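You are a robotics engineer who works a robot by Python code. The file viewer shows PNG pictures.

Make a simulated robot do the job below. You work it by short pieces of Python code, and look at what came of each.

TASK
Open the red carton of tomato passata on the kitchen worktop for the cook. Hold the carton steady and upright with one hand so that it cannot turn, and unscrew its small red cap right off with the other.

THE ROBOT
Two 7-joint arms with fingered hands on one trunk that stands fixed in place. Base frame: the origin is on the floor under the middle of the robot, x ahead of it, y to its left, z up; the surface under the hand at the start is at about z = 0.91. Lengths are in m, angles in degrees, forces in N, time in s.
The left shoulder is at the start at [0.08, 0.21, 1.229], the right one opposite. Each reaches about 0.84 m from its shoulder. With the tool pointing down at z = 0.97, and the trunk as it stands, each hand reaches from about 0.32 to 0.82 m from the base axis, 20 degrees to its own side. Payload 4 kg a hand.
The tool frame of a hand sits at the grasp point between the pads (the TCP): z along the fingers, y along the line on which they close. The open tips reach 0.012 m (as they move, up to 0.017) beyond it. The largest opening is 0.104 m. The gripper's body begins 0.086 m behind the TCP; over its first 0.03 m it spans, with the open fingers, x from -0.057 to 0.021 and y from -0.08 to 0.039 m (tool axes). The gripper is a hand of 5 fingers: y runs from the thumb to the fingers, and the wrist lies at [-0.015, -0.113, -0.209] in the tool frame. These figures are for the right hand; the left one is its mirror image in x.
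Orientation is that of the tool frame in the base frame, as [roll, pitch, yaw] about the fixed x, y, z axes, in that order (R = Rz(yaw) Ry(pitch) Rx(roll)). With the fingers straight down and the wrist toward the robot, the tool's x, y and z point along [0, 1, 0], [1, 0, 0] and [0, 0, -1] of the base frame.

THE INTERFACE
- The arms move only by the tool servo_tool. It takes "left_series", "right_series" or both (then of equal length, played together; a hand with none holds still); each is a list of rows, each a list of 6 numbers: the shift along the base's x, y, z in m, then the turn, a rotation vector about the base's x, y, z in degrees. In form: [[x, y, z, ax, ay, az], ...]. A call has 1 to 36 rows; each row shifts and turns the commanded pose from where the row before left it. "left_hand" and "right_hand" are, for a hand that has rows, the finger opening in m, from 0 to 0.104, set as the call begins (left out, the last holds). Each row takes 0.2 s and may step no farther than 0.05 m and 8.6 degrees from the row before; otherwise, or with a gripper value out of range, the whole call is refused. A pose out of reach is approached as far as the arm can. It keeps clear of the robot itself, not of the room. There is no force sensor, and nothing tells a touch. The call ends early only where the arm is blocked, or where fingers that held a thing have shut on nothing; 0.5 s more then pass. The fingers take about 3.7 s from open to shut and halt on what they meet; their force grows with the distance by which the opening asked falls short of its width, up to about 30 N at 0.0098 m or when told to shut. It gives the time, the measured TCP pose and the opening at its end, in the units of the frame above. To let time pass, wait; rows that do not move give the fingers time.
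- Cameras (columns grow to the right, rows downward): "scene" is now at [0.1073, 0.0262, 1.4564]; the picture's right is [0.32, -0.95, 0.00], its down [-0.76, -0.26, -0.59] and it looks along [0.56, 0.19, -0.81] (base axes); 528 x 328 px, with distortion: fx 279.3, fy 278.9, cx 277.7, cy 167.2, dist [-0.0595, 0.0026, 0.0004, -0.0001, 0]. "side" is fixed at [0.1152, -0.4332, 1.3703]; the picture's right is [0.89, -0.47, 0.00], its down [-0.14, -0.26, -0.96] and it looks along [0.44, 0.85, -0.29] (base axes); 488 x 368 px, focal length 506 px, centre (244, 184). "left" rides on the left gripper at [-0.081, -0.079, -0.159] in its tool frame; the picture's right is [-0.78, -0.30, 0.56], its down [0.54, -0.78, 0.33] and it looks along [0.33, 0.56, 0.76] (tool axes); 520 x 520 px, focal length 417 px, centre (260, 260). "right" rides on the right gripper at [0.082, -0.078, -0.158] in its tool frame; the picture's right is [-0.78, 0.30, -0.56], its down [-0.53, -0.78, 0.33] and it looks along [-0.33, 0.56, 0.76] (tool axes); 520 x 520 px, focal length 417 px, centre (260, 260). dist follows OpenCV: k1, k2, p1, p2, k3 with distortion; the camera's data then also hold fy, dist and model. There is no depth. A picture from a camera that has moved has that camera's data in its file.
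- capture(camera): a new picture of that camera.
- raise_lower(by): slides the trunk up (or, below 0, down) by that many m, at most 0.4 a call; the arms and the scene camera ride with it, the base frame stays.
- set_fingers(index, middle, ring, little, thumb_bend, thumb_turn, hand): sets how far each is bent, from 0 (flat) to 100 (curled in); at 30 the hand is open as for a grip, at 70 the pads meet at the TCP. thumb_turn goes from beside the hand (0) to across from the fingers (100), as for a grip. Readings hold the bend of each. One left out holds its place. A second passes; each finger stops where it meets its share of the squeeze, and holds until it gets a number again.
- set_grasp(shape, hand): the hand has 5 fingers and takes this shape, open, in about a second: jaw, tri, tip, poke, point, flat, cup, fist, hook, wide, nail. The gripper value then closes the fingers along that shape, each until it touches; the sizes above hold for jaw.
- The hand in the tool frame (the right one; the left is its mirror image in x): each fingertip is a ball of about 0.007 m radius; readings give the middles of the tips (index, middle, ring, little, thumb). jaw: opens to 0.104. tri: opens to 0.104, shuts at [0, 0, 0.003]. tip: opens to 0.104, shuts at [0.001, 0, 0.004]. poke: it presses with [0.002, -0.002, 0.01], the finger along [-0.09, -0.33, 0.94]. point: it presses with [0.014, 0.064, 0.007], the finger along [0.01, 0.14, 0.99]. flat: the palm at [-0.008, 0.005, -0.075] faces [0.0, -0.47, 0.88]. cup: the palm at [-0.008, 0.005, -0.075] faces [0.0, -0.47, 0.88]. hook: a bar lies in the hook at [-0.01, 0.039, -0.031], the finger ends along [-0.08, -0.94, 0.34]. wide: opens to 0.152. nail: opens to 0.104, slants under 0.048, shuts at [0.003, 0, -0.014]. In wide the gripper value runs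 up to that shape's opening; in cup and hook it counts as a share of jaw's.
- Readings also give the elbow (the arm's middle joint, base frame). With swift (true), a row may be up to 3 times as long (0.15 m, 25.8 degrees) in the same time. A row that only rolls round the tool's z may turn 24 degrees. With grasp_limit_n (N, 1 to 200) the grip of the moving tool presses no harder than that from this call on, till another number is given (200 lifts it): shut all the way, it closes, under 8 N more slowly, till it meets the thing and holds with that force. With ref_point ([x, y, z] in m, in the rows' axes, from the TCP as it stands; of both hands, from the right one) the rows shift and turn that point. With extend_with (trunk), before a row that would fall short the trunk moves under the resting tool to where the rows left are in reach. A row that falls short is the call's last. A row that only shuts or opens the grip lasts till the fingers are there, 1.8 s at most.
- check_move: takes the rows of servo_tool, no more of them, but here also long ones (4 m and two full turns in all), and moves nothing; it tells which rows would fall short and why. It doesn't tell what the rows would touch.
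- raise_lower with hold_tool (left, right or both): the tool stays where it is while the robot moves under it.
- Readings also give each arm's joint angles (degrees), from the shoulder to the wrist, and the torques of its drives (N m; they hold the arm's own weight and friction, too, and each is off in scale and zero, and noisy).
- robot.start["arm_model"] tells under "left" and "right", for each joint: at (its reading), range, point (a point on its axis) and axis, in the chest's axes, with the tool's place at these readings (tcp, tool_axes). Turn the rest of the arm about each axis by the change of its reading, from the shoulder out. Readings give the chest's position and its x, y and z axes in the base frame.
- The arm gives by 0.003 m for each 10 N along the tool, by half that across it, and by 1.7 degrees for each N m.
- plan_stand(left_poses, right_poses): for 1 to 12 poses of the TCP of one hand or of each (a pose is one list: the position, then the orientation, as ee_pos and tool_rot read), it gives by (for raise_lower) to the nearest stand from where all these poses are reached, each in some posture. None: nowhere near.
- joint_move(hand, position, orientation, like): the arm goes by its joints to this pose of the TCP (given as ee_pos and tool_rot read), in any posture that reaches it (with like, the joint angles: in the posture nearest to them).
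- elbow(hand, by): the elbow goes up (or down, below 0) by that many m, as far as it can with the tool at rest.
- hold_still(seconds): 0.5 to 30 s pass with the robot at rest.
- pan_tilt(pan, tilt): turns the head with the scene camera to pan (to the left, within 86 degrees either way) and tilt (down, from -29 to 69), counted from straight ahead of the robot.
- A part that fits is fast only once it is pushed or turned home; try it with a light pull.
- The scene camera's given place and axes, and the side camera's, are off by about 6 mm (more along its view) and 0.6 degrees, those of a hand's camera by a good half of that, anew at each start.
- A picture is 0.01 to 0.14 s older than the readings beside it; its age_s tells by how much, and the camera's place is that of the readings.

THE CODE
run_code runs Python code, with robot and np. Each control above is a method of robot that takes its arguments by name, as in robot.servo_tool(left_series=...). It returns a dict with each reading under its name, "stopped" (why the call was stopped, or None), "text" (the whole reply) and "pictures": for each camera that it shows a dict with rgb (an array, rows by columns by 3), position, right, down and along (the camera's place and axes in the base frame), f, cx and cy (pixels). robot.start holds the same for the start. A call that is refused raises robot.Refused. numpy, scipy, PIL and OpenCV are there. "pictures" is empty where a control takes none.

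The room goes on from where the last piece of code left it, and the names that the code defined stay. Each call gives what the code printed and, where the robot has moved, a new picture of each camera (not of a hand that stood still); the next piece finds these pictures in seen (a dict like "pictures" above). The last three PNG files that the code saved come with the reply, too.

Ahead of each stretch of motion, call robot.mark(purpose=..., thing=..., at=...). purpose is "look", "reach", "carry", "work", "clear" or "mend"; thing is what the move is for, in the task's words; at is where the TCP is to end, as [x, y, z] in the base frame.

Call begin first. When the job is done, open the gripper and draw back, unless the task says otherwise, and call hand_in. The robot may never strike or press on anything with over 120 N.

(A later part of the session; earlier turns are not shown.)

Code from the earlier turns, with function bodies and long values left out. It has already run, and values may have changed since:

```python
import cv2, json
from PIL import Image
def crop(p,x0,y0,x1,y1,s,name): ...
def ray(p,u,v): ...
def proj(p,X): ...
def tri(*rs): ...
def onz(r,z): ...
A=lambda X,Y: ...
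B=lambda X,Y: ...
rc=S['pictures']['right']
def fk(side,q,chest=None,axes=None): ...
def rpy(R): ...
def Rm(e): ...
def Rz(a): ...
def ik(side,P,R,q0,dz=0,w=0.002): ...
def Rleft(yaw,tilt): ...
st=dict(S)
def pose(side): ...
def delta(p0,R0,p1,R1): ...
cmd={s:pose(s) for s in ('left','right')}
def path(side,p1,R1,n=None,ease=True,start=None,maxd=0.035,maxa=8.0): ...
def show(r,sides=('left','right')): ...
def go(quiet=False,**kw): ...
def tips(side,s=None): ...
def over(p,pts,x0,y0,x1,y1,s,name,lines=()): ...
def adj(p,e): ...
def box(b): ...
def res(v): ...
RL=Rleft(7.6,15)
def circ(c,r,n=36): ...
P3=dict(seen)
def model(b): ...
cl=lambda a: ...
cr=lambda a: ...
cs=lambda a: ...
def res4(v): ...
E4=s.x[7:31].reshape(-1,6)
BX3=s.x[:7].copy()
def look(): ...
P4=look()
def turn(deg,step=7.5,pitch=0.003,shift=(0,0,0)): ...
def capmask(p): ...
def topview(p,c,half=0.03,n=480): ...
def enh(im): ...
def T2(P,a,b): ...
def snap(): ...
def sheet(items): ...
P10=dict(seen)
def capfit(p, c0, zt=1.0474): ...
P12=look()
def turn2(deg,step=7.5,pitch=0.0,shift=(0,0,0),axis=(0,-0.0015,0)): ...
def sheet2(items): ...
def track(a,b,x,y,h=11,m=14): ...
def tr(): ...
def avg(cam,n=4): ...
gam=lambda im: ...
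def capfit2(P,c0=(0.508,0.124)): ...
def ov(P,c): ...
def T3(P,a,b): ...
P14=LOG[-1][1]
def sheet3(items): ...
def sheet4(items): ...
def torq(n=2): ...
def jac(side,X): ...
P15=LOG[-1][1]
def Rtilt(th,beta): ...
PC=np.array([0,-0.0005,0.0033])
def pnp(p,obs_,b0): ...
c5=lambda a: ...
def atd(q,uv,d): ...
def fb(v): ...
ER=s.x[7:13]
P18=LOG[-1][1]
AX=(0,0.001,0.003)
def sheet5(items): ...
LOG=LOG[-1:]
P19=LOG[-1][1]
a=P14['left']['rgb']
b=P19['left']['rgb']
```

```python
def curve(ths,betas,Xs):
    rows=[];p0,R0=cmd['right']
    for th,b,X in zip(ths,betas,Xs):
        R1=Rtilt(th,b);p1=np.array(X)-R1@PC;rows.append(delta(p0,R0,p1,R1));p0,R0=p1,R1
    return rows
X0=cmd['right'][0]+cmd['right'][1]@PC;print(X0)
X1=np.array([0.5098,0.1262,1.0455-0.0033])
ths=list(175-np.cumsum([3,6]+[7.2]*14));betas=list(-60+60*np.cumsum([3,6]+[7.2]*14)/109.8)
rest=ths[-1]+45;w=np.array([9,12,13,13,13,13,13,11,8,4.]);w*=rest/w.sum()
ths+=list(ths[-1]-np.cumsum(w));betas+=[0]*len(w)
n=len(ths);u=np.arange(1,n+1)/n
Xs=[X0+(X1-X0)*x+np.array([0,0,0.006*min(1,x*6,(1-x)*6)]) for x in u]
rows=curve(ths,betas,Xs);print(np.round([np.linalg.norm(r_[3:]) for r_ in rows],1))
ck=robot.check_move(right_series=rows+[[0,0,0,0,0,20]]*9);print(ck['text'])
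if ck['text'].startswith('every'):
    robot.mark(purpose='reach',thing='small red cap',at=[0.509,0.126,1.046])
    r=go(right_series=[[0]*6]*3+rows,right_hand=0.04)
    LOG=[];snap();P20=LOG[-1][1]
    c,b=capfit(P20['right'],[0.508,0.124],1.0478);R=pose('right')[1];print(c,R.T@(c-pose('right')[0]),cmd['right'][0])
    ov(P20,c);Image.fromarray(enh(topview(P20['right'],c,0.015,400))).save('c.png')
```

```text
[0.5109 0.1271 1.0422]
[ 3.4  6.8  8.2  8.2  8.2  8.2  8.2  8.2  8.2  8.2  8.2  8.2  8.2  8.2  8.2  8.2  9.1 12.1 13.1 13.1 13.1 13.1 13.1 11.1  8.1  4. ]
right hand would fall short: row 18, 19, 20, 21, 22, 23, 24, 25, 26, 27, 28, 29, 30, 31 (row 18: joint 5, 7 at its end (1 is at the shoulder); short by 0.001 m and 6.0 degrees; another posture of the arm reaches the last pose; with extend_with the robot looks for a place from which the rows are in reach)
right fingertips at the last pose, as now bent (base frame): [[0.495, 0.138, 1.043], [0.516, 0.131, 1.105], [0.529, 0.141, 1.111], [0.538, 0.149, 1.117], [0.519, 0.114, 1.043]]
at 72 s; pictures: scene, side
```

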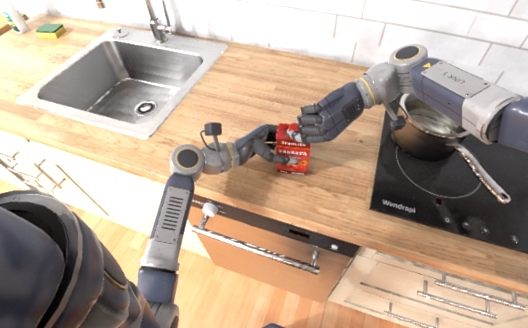

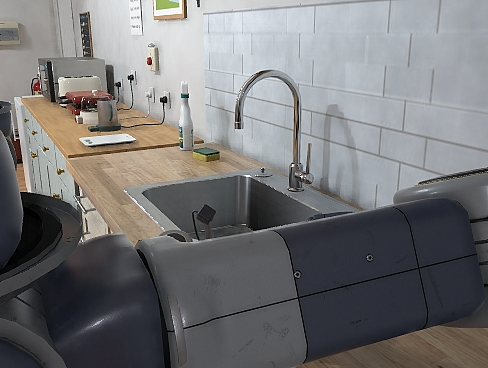

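```python
ths=list(175-np.cumsum([3,6]+[8.2]*8));betas=[-60]*len(ths)
db=np.array([2,4,6,6.4,6.4,6.4,6.4,6.4,6,5,3.5,1.5]);dth=np.sqrt(8.3**2-db**2)
betas+=list(-60+np.cumsum(db));ths+=list(ths[-1]-np.cumsum(dth))
rest=ths[-1]+45;w=np.array([10,12,12,12,12,8,4.]);w*=rest/w.sum()
ths+=list(ths[-1]-np.cumsum(w));betas+=[0]*len(w)
n=len(ths);u=np.arange(1,n+1)/n
Xs=[X0+(X1-X0)*x+np.array([0,0,0.006*min(1,x*6,(1-x)*6)]) for x in u]
rows=curve(ths,betas,Xs);print(n,np.round([np.linalg.norm(r_[3:]) for r_ in rows],1))
ck=robot.check_move(right_series=rows+[[0,0,0,0,0,45]]*4);print(ck['text'])
if ck['text'].startswith('every'):
    robot.mark(purpose='reach',thing='small red cap',at=[0.509,0.126,1.046])
    r=go(right_series=[[0]*6]*3+rows,right_hand=0.04)
    LOG=[];snap();P20=LOG[-1][1]
    c,b=capfit(P20['right'],[0.508,0.124],1.0478);R=pose('right')[1];print(c,R.T@(c-pose('right')[0]),cmd['right'][0])
    ov(P20,c);Image.fromarray(enh(topview(P20['right'],c,0.015,400))).save('c.png')
```

```text
29 [ 3.   6.   8.2  8.2  8.2  8.2  8.2  8.2  8.2  8.2  8.3  8.3  8.3  8.3  8.3  8.3  8.3  8.3  8.3  8.3  8.3  8.3 10.  12.  12.  12.  12.   8.   4. ]
every row is in reach
right fingertips at the last pose, as now bent (base frame): [[0.495, 0.138, 1.044], [0.516, 0.131, 1.105], [0.529, 0.141, 1.111], [0.538, 0.149, 1.117], [0.519, 0.114, 1.043]]
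t 79.7 stopped None chest [0.0036, 0.0024, 1.2288]
  right ee_pos [0.5082, 0.1273, 1.0458]
  right tool_rot [-179.9, 0.0, 44.7]
  right gripper_width 0.0406
  right bend [54.0, 93.0, 95.0, 96.0, 54.0, 100.0]
  right fingertips [[0.0009, 0.0272, 0.0045], [-0.0091, -0.0039, -0.0472], [-0.0251, -0.0072, -0.0555], [-0.0359, -0.0079, -0.062], [-0.0002, -0.0278, 0.003]]
  right joint angles [-26.1, 99.9, -104.1, 50.3, 74.1, -103.6, 117.0]
  right joint torques [-0.34, 18.19, 2.03, -0.8, -0.56, -0.3, -0.16]
  right elbow [0.3525, -0.0968, 1.2867]
yaw [-179.9, 0.0, 44.7] [0.5082, 0.1273, 1.0458] w 0.0406 [[0.9, 27.2, 4.5], [-9.1, -3.9, -47.2], [-0.2, -27.8, 3.0]] 
    T [-0.34, 18.19, 2.03, -0.8, -0.56, -0.3, -0.16] L [0.5102, 0.1208, 0.9692] [179.5, 74.7, 97.2] [2.21, 4.08, -0.22, 7.06, 1.16, 0.74, 0.04]
[0.5062 0.1238 1.0478] [-0.0039  0.0011 -0.002 ] [0.5102 0.1258 1.0455]
at 80 s; pictures: scene, right, side, a.png, b.png, c.png
```

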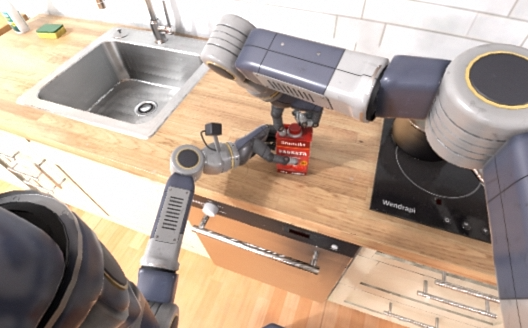

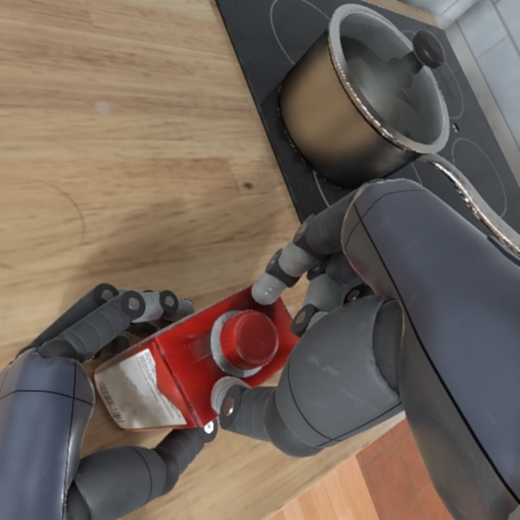

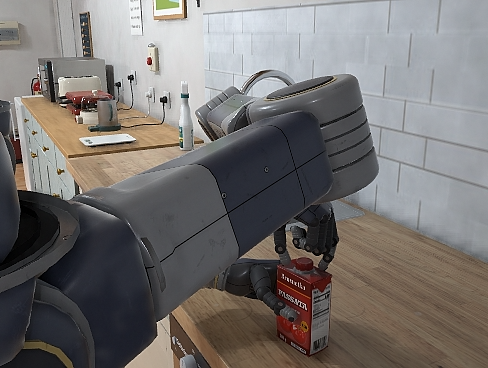

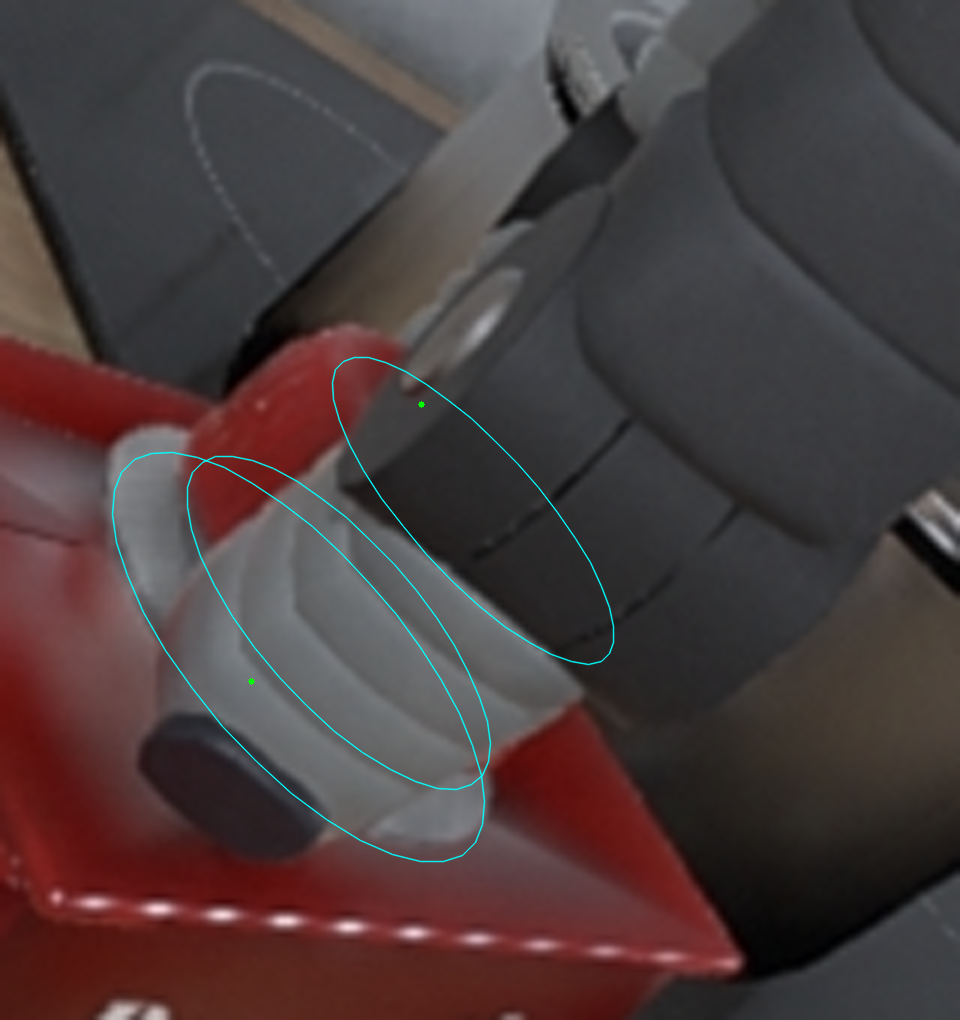

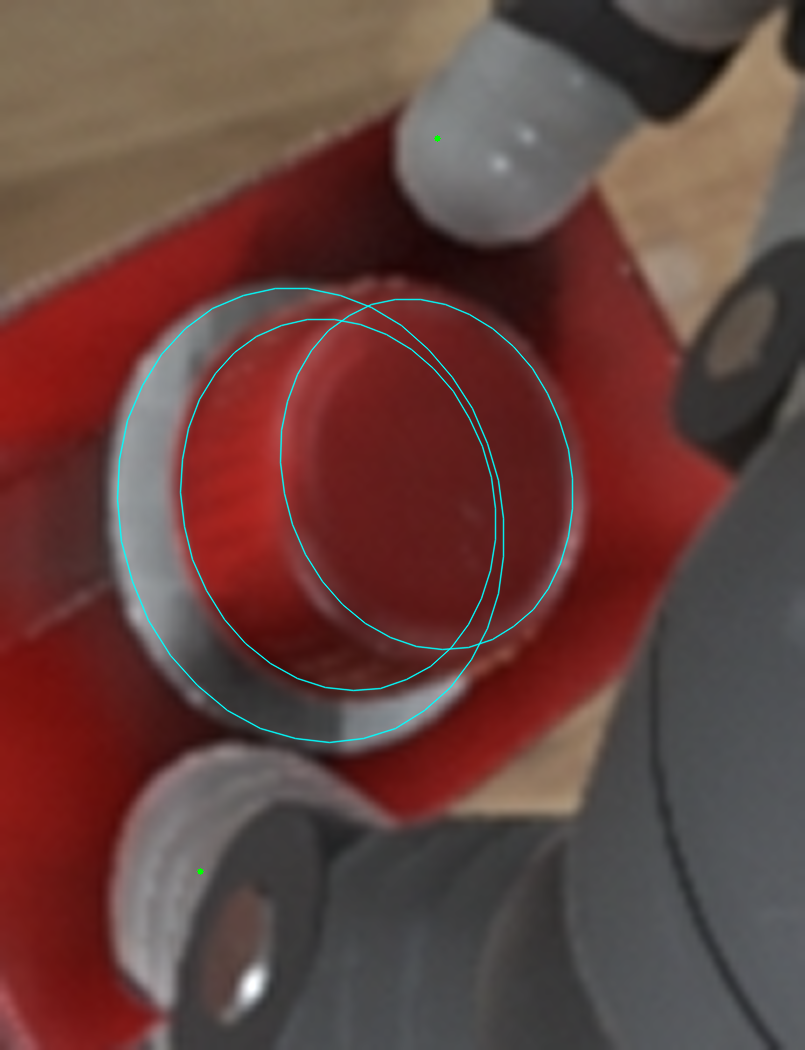

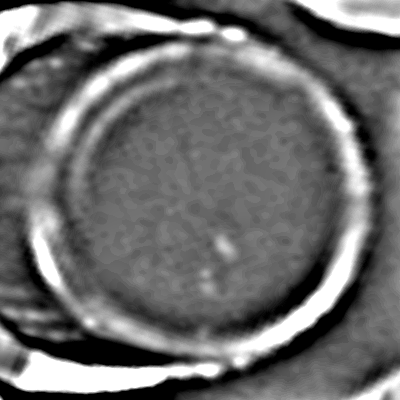

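```python
r=go(quiet=True,right_series=[[-0.0008,-0.0009,0.0003,0,0,0]]+[[0]*6]*5,right_hand=0.0,grasp_limit_n=14)
LOG=[];snap()
robot.mark(purpose='work',thing='small red cap',at=[0.508,0.125,1.048])
if st['right_gripper_width']>0.019:
    for dg in (40,140):
        r=go(quiet=True,right_series=turn2(dg,7,axis=(0,-0.0005,0),pitch=0.004));print(r['stopped'],r['right_bend']);f=snap()
        if r['stopped'] or st['right_gripper_width']<0.018 or abs(f[2,0])>5: break
sheet4(LOG[-3:])
```

```text
yaw [-180.0, 0.0, 44.9] [0.5056, 0.1257, 1.0448] w 0.0229 [[0.0, 16.5, 4.5], [-7.8, -4.2, -52.7], [-0.3, -18.9, 3.2]] 
    T [-1.02, 19.3, 2.12, -0.45, -0.5, -0.5, -0.08] L [0.5096, 0.1225, 0.9699] [179.5, 74.7, 97.3] [2.2, 3.48, -0.44, 7.58, 1.31, 0.8, 0.0]
None [62.0, 100.0, 100.0, 100.0, 61.0, 100.0]
yaw [-180.0, 0.3, 84.8] [0.5055, 0.1256, 1.0453] w 0.0228 [[0.0, 16.5, 4.5], [-8.0, -1.8, -59.0], [0.9, -19.0, 3.3]] 
    T [-0.58, 16.77, 3.55, -0.67, -0.61, -0.14, -0.23] L [0.5096, 0.1222, 0.97] [179.2, 74.7, 97.0] [1.97, 4.01, -0.66, 7.32, 1.31, 0.84, -0.02]
None [62.0, 100.0, 100.0, 100.0, 61.0, 100.0]
yaw [179.7, -0.4, -135.2] [0.5064, 0.1263, 1.05] w 0.0227 [[0.0, 16.5, 4.5], [-8.0, -1.8, -59.0], [-0.5, -19.1, 2.4]] 
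    T [-0.9, 19.82, 1.35, 1.27, 0.49, -0.01, -0.17] L [0.5096, 0.1227, 0.9701] [179.2, 74.7, 97.0] [1.16, 4.14, -0.67, 6.98, 1.41, 0.5, -0.06]
at 88 s; pictures: scene, right, side, a.png
```

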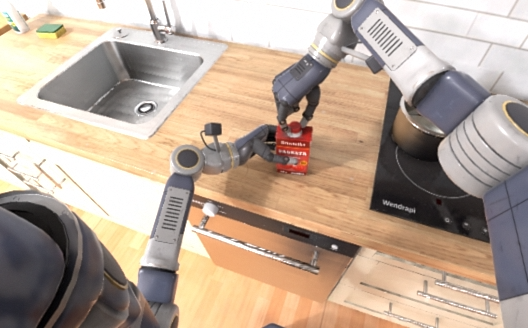

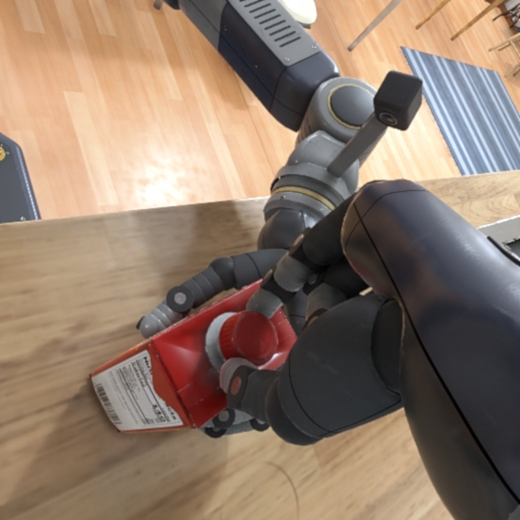

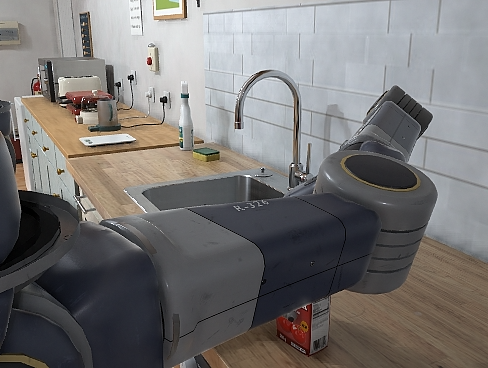

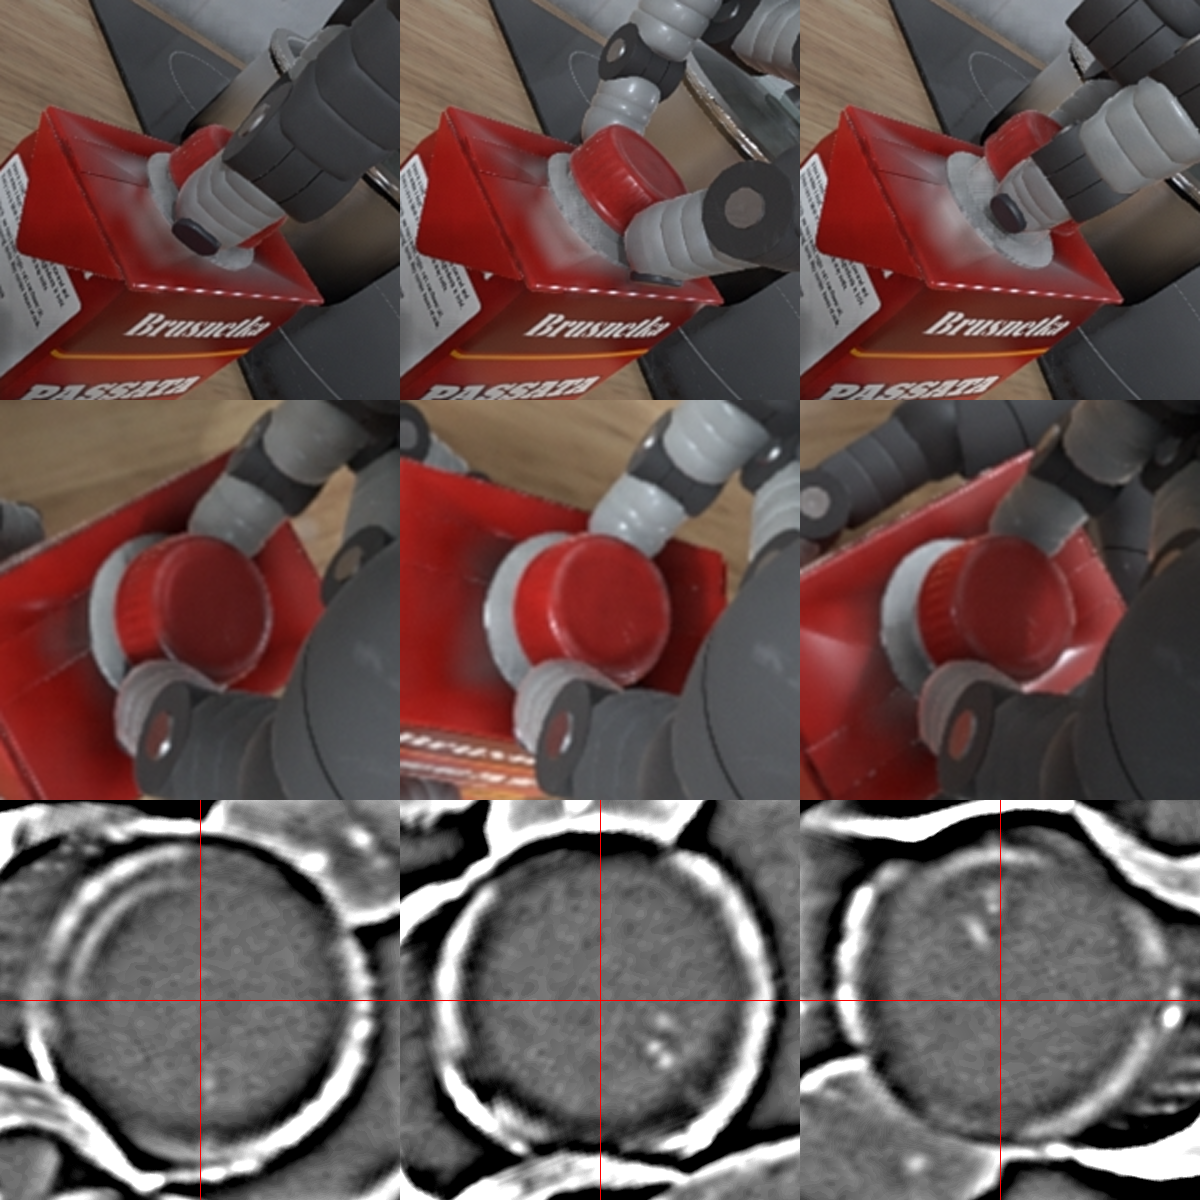

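```python
robot.mark(purpose='work',thing='small red cap',at=[0.507,0.126,1.055])
LOG=LOG[-1:];print(cmd['right'][0])
r=go(quiet=True,right_series=[[0,0,0.0015,0,0,0]]*3);print(r['stopped']);snap()
Image.fromarray(np.hstack([cv2.resize(gam(P['left']['rgb'][170:330,290:450]),None,fx=4,fy=4,interpolation=cv2.INTER_CUBIC) for s_,P in LOG])).save('a.png')
```

```text
[0.5086 0.1257 1.0478]
None
yaw [179.9, -0.3, -135.1] [0.5067, 0.1272, 1.0538] w 0.0227 [[0.0, 16.5, 4.5], [-8.0, -1.8, -59.0], [-0.5, -19.1, 2.4]] 
    T [-0.99, 20.02, 1.55, 1.19, 0.5, -0.06, -0.15] L [0.5096, 0.1227, 0.9701] [179.2, 74.7, 97.0] [1.36, 3.68, -1.04, 7.34, 1.24, 0.66, 0.07]
at 89 s; pictures: scene, right, side, a.png
```

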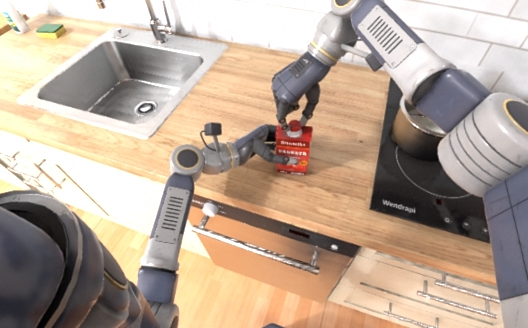

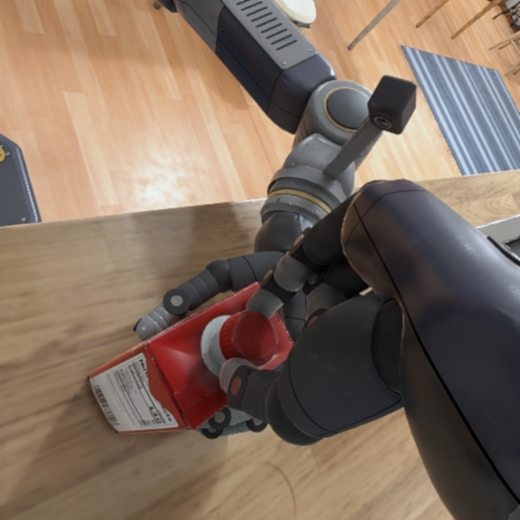

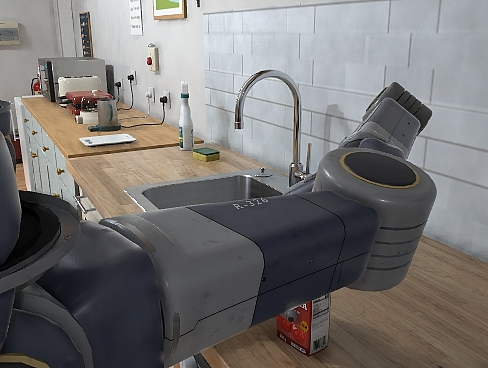

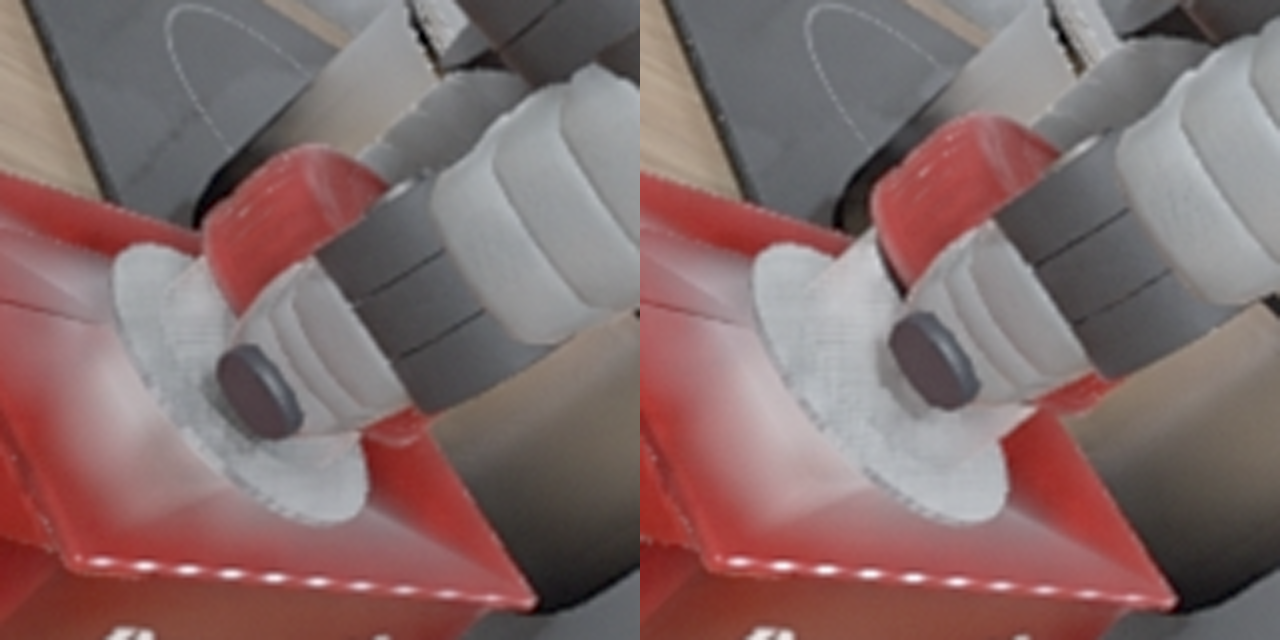

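```python
def blob(p,u,v,h=7):
    g=cv2.GaussianBlur(p['rgb'].astype(np.float32).mean(2),(0,0),1.2)[v-h:v+h+1,u-h:u+h+1]
    w=np.clip(np.median(g)-g-0.4*(np.median(g)-g.min()),0,None);Y,X=np.mgrid[v-h:v+h+1,u-h:u+h+1]
    return (X*w).sum()/w.sum()+.5,(Y*w).sum()/w.sum()+.5
K=[(rc,117,316),(P3['right'],216,189),(P4['right'],232,176),(P10['right'],270,230),(P12['right'],286,221),(P20['right'],248,185),(P15['right'],355,456)]
for e in (ER,E4[3],np.zeros(6)):
    print(tri(*[ray(adj(p,e),*blob(p,u,v)) for p,u,v in K]))
# carton's near bottom corner in the side view, under the top corner
q=adj(P3['side'],E4[1]);o,d=ray(q,255+375/7,225+922/7);FR=box(BX3)['FR'];t=np.linalg.norm((FR-o)[:2])/np.linalg.norm(d[:2]);print(o+d*t,FR)
crop(gam(seen['right']['rgb']),180,260,330,420,6,'a.png')
```

```text
(array([ 0.6463, -0.0212,  0.9113]), [np.float64(0.000816165597231032), np.float64(0.0014403047375389796), np.float64(0.0007292780661069282), np.float64(0.0007288317948222193), np.float64(0.0013793187465770268), np.float64(0.0012080739002397211), np.float64(0.0018701132373222756)])
(array([ 0.6438, -0.0232,  0.9152]), [np.float64(0.0036072802307303693), np.float64(0.001918289559464475), np.float64(0.0007378189872457567), np.float64(0.0010642548693939428), np.float64(0.0016586796165346657), np.float64(0.002113085409820185), np.float64(0.002663069604905541)])
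(array([ 0.646 , -0.0211,  0.9113]), [np.float64(0.0014338983936406325), np.float64(0.0011735711828591378), np.float64(0.0009166253564588943), np.float64(0.000737675199959773), np.float64(0.001409137240947755), np.float64(0.0012669708980444817), np.float64(0.0010341293562230937)])
[0.494  0.0862 0.9111] [0.4931 0.0868 1.03  ]
at 89 s; pictures: a.png
```

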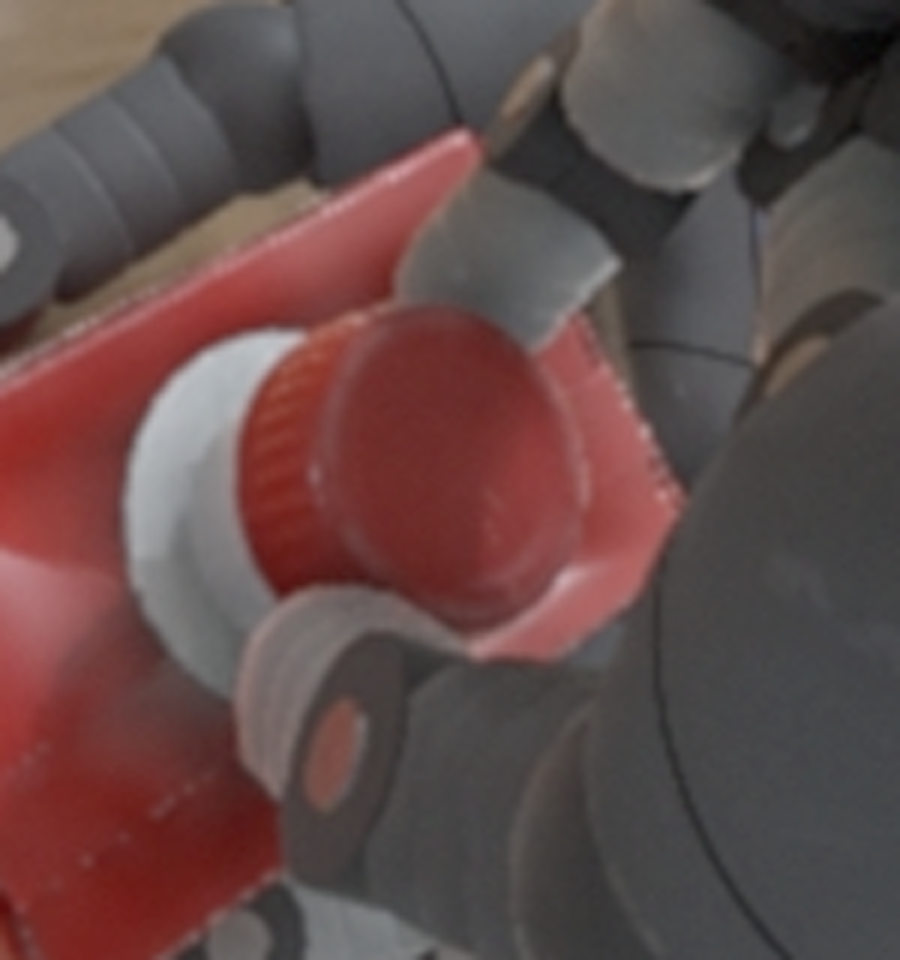

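```python
from scipy.interpolate import PchipInterpolator as PI
p0=cmd['right'][0]
W=np.array([np.r_[p0,135],np.r_[p0+[0,0,0.016],135],[0.507,0.100,1.082,122],[0.502,0.015,1.055,75],[0.50,0.0,0.975,50],[0.50,0.0,0.932,50],[0.50,0.0,0.9220,50]])
tt=[0,3,6,13,18,22,26];Q=PI(tt,W)(np.arange(1,27))
rows=curve(Q[:,3],[0]*len(Q),[q[:3]+Rtilt(q[3],0)@PC for q in Q])
print(np.round([np.linalg.norm(r_[3:]) for r_ in rows],1))
ck=robot.check_move(right_series=rows);print(ck['text'])
if ck['text'].startswith('every'):
    robot.mark(purpose='carry',thing='small red cap',at=[0.50,0.0,0.922])
    r=go(right_series=rows);LOG=[];snap()
    crop(gam(LOG[-1][1]['right']['rgb']),180,260,330,420,6,'a.png')
    crop(gam(LOG[-1][1]['left']['rgb']),220,170,480,440,3.5,'b.png')
```

```text
[0.  0.  0.  2.2 5.1 5.6 5.7 6.6 7.1 7.4 7.3 6.9 6.2 6.2 6.7 6.  4.4 1.7 0.  0.  0.  0.  0.  0.  0.  0. ]
every row is in reach
right fingertips at the last pose, as now bent (base frame): [[0.509, 0.014, 0.919], [0.503, -0.006, 0.982], [0.514, -0.019, 0.989], [0.523, -0.027, 0.993], [0.485, -0.014, 0.921]]
t 94.6 stopped None chest [0.0033, 0.0011, 1.2283]
  right ee_pos [0.4973, 0.0007, 0.9239]
  right tool_rot [179.9, -0.3, 140.2]
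  right gripper_width 0.0227
  right bend [62.0, 100.0, 100.0, 100.0, 61.0, 100.0]
  right fingertips [[0.0, 0.0165, 0.0045], [-0.008, -0.0018, -0.059], [-0.0251, -0.0038, -0.0663], [-0.0373, -0.0052, -0.0701], [-0.0005, -0.0191, 0.0024]]
  right joint angles [29.3, 82.5, -102.4, 93.1, 68.3, -42.7, 22.4]
  right joint torques [-0.93, 14.25, 3.89, 1.45, -0.24, 0.54, -0.16]
  right elbow [0.3285, -0.3731, 1.1924]
yaw [179.9, -0.3, 140.2] [0.4973, 0.0007, 0.9239] w 0.0227 [[0.0, 16.5, 4.5], [-8.0, -1.8, -59.0], [-0.5, -19.1, 2.4]] 
    T [-0.93, 14.25, 3.89, 1.45, -0.24, 0.54, -0.16] L [0.5114, 0.1212, 0.9698] [179.2, 74.7, 96.9] [1.18, 3.47, -0.72, 7.14, 1.08, 0.58, 0.0]
at 95 s; pictures: scene, right, side, a.png, b.png
```

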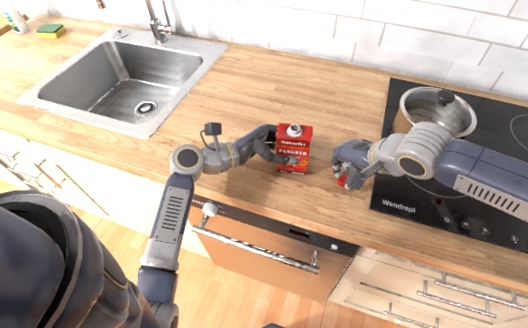

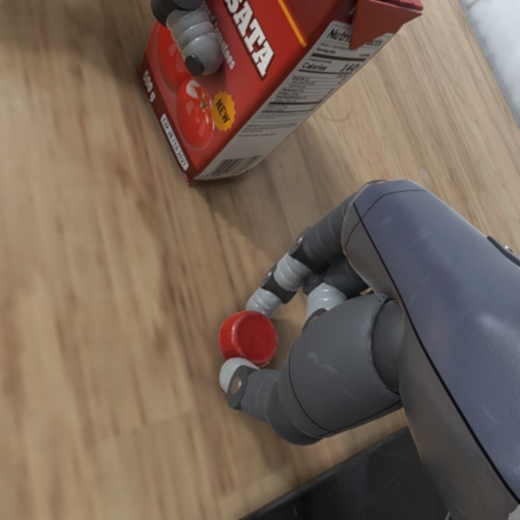

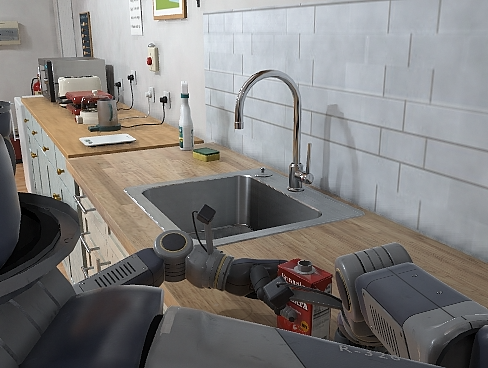

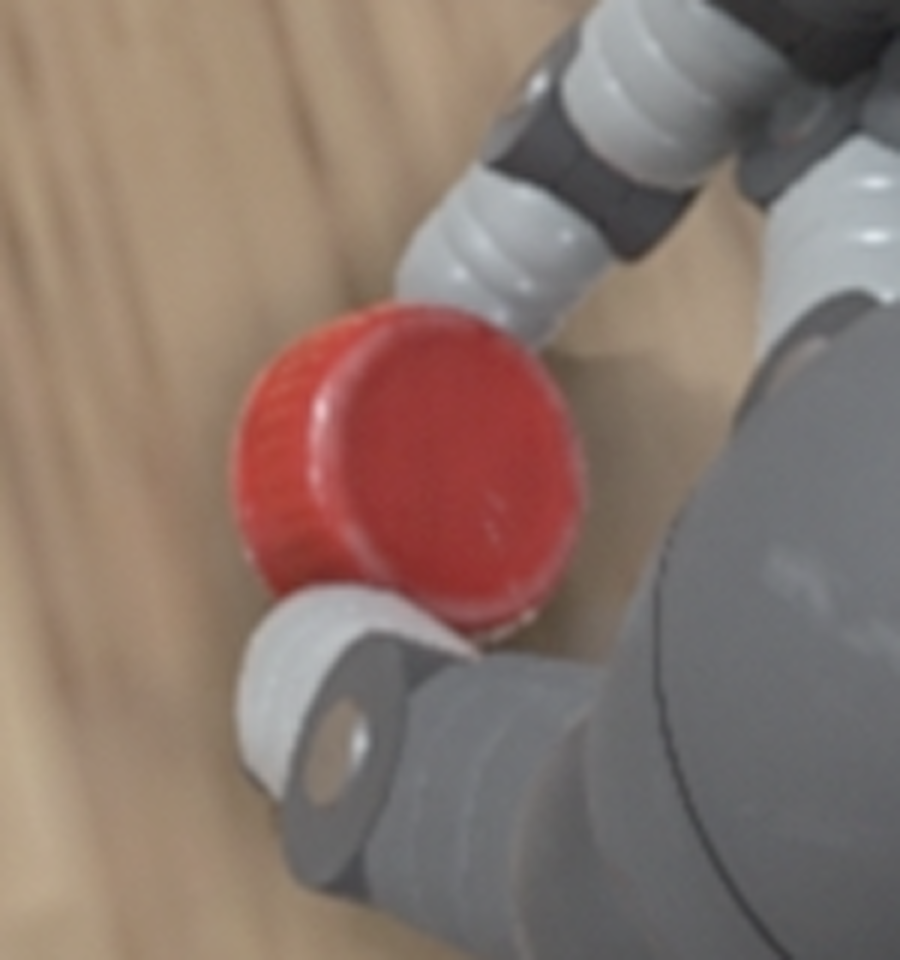

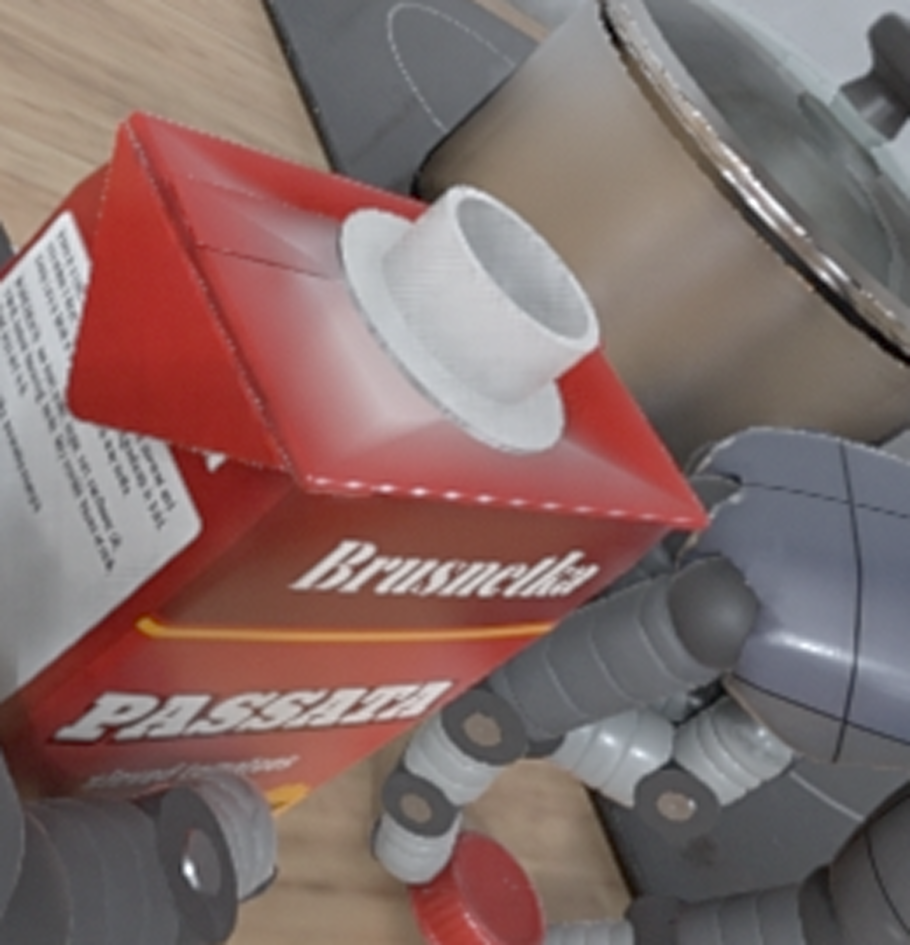

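```python
r=go(quiet=True,right_series=[[0,0,-0.0013,0,0,0]]);print(st['right_ee_pos'],st['right_joint torques'])
pl_=cmd['left'][0]-RL[:,2]*0.13+[0,0,0.04];pr_=cmd['right'][0]+[-0.02,-0.03,0.16]
robot.mark(purpose='clear',thing='small red cap and red carton of tomato passata',at=pr_.tolist())
r=go(left_series=[[0]*6]*4,right_series=[[0]*6]*4,left_hand=0.085,right_hand=0.048)
if st['left_gripper_width']>0.06 and st['right_gripper_width']>0.035:
    rl=path('left',pl_,cmd['left'][1],n=9);rr=path('right',pr_,cmd['right'][1],n=9)
    r=go(left_series=rl,right_series=rr,left_hand=0.10,right_hand=0.08)
P={c:robot.capture(camera=c)['pictures'][c] for c in ('scene','side')}
crop(P['scene'],250,100,380,215,7,'a.png');crop(P['side'],250,235,370,368,6,'b.png')
```

```text
[0.4989, 0.0005, 0.9228] [-1.04, 13.0, 3.86, 0.97, -0.24, 0.63, -0.18]
t 97.2 stopped None chest [0.0032, 0.0011, 1.2283]
  left ee_pos [0.5113, 0.1211, 0.9698]
  left tool_rot [179.5, 74.7, 97.2]
  left gripper_width 0.0824
  left bend [38.0, 38.0, 38.0, 37.0, 38.0, 99.0]
  left fingertips [[-0.0052, 0.0485, 0.0041], [0.0112, 0.0486, 0.0041], [0.0278, 0.049, 0.0011], [0.0426, 0.05, -0.016], [-0.0006, -0.0501, 0.0026]]
  left joint angles [63.1, 9.8, -49.7, 95.5, 76.6, -60.9, 11.4]
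  left joint torques [1.26, 4.06, -0.43, 6.8, 0.97, 0.58, -0.09]
  left elbow [0.0815, 0.2493, 0.9321]
  right ee_pos [0.499, 0.0003, 0.9231]
  right tool_rot [179.9, -0.3, 140.1]
  right gripper_width 0.048
  right bend [51.0, 93.0, 95.0, 96.0, 51.0, 100.0]
  right fingertips [[0.0002, 0.0303, 0.0042], [-0.0082, -0.0031, -0.047], [-0.0256, -0.008, -0.0549], [-0.0362, -0.0082, -0.0616], [0.0, -0.0322, 0.0025]]
  right joint angles [29.2, 82.2, -102.5, 92.9, 68.0, -42.6, 22.5]
  right joint torques [-0.69, 13.9, 4.38, 1.44, -0.16, 0.52, -0.14]
  right elbow [0.33, -0.3729, 1.1918]
t 99.5 stopped None chest [0.002, 0.0013, 1.2281]
  left ee_pos [0.4951, 0.247, 1.0438]
  left tool_rot [179.5, 74.7, 97.3]
  left gripper_width 0.0974
  left bend [32.0, 31.0, 32.0, 35.0, 34.0, 98.0]
  left fingertips [[-0.0067, 0.0561, 0.0034], [0.0102, 0.0567, 0.004], [0.0269, 0.0569, 0.0008], [0.0434, 0.0517, -0.0168], [0.0001, -0.0574, 0.0023]]
  left joint angles [70.4, 25.8, -40.6, 93.6, 88.6, -76.6, 17.7]
  left joint torques [1.56, 7.04, 0.2, 5.82, 1.13, 0.73, -0.06]
  left elbow [0.1048, 0.3257, 0.9512]
  right ee_pos [0.4777, -0.0281, 1.0837]
  right tool_rot [-180.0, -0.3, 140.1]
  right gripper_width 0.0785
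  right bend [39.0, 93.0, 95.0, 96.0, 41.0, 99.0]
  right fingertips [[0.0006, 0.0472, 0.0035], [-0.0082, -0.0031, -0.047], [-0.0256, -0.008, -0.0549], [-0.0362, -0.0082, -0.0616], [-0.0001, -0.0478, 0.003]]
  right joint angles [37.5, 100.1, -84.4, 101.1, 91.0, -57.6, 17.1]
  right joint torques [-1.16, 12.46, 4.41, -0.64, -0.01, 0.49, -0.18]
  right elbow [0.3034, -0.4055, 1.2811]
at 99 s; pictures: scene, right, left, side, a.png, b.png
```

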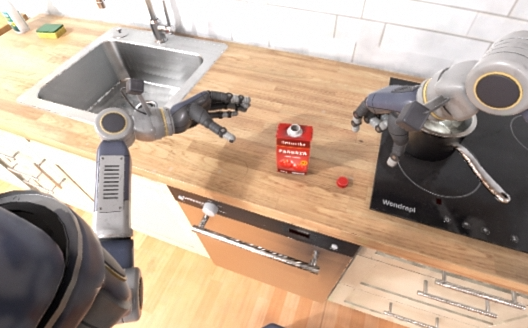

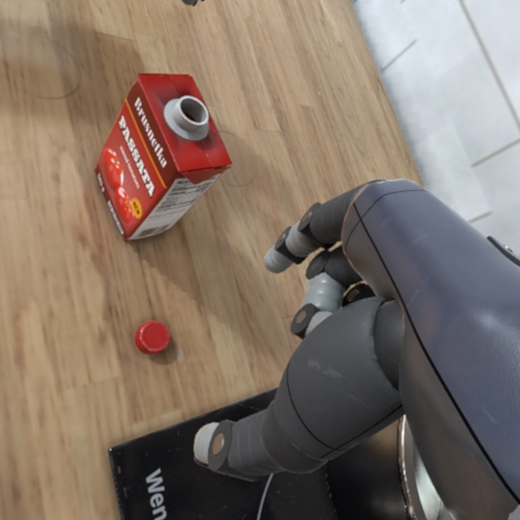

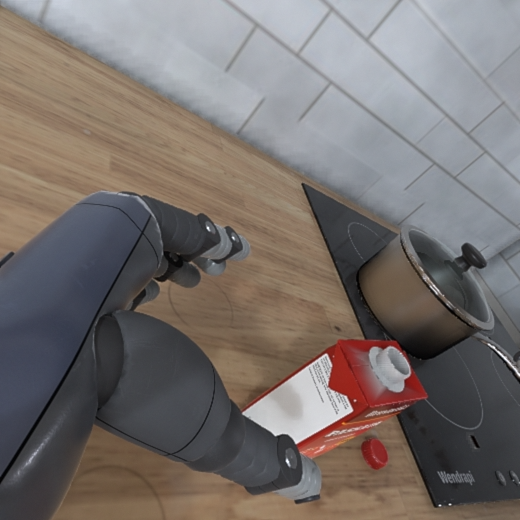

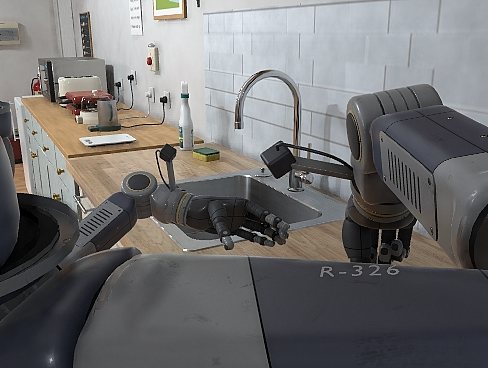

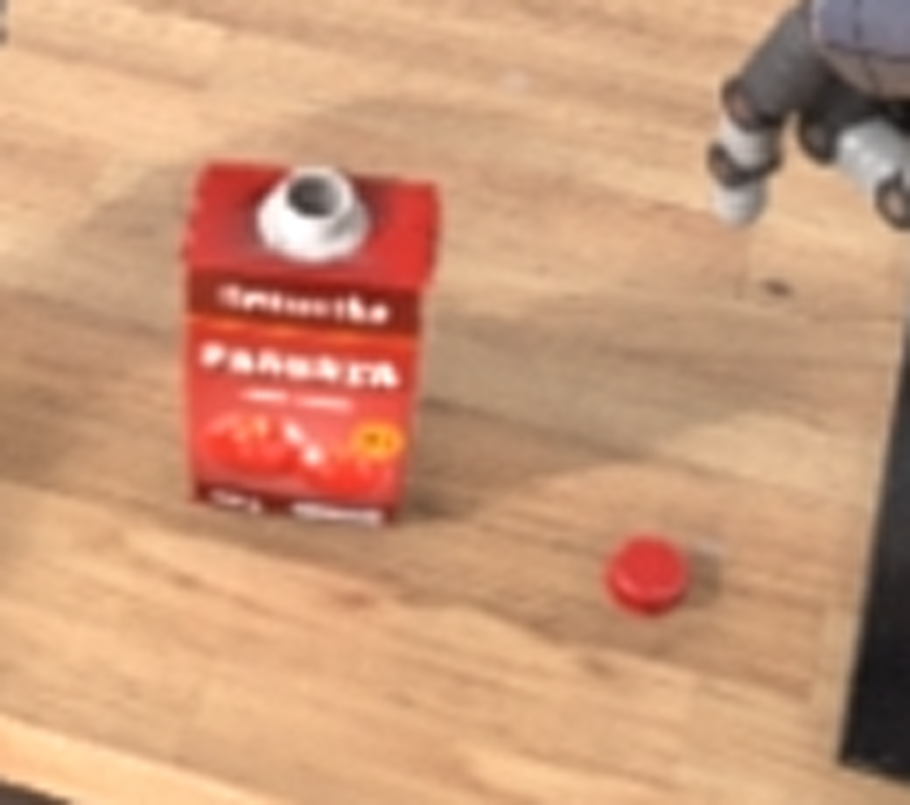

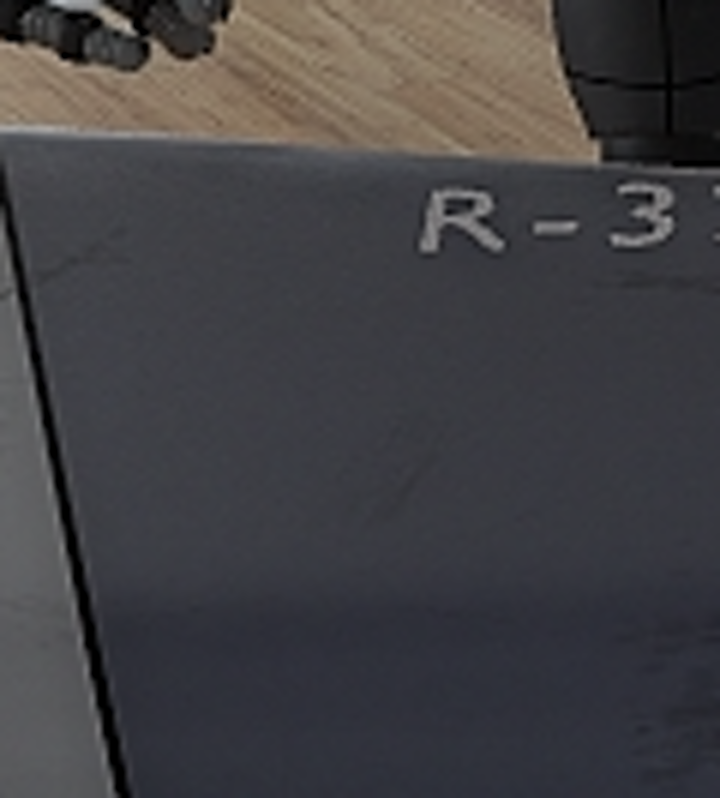

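Request:
hand_in()

```text
Handed in.
```

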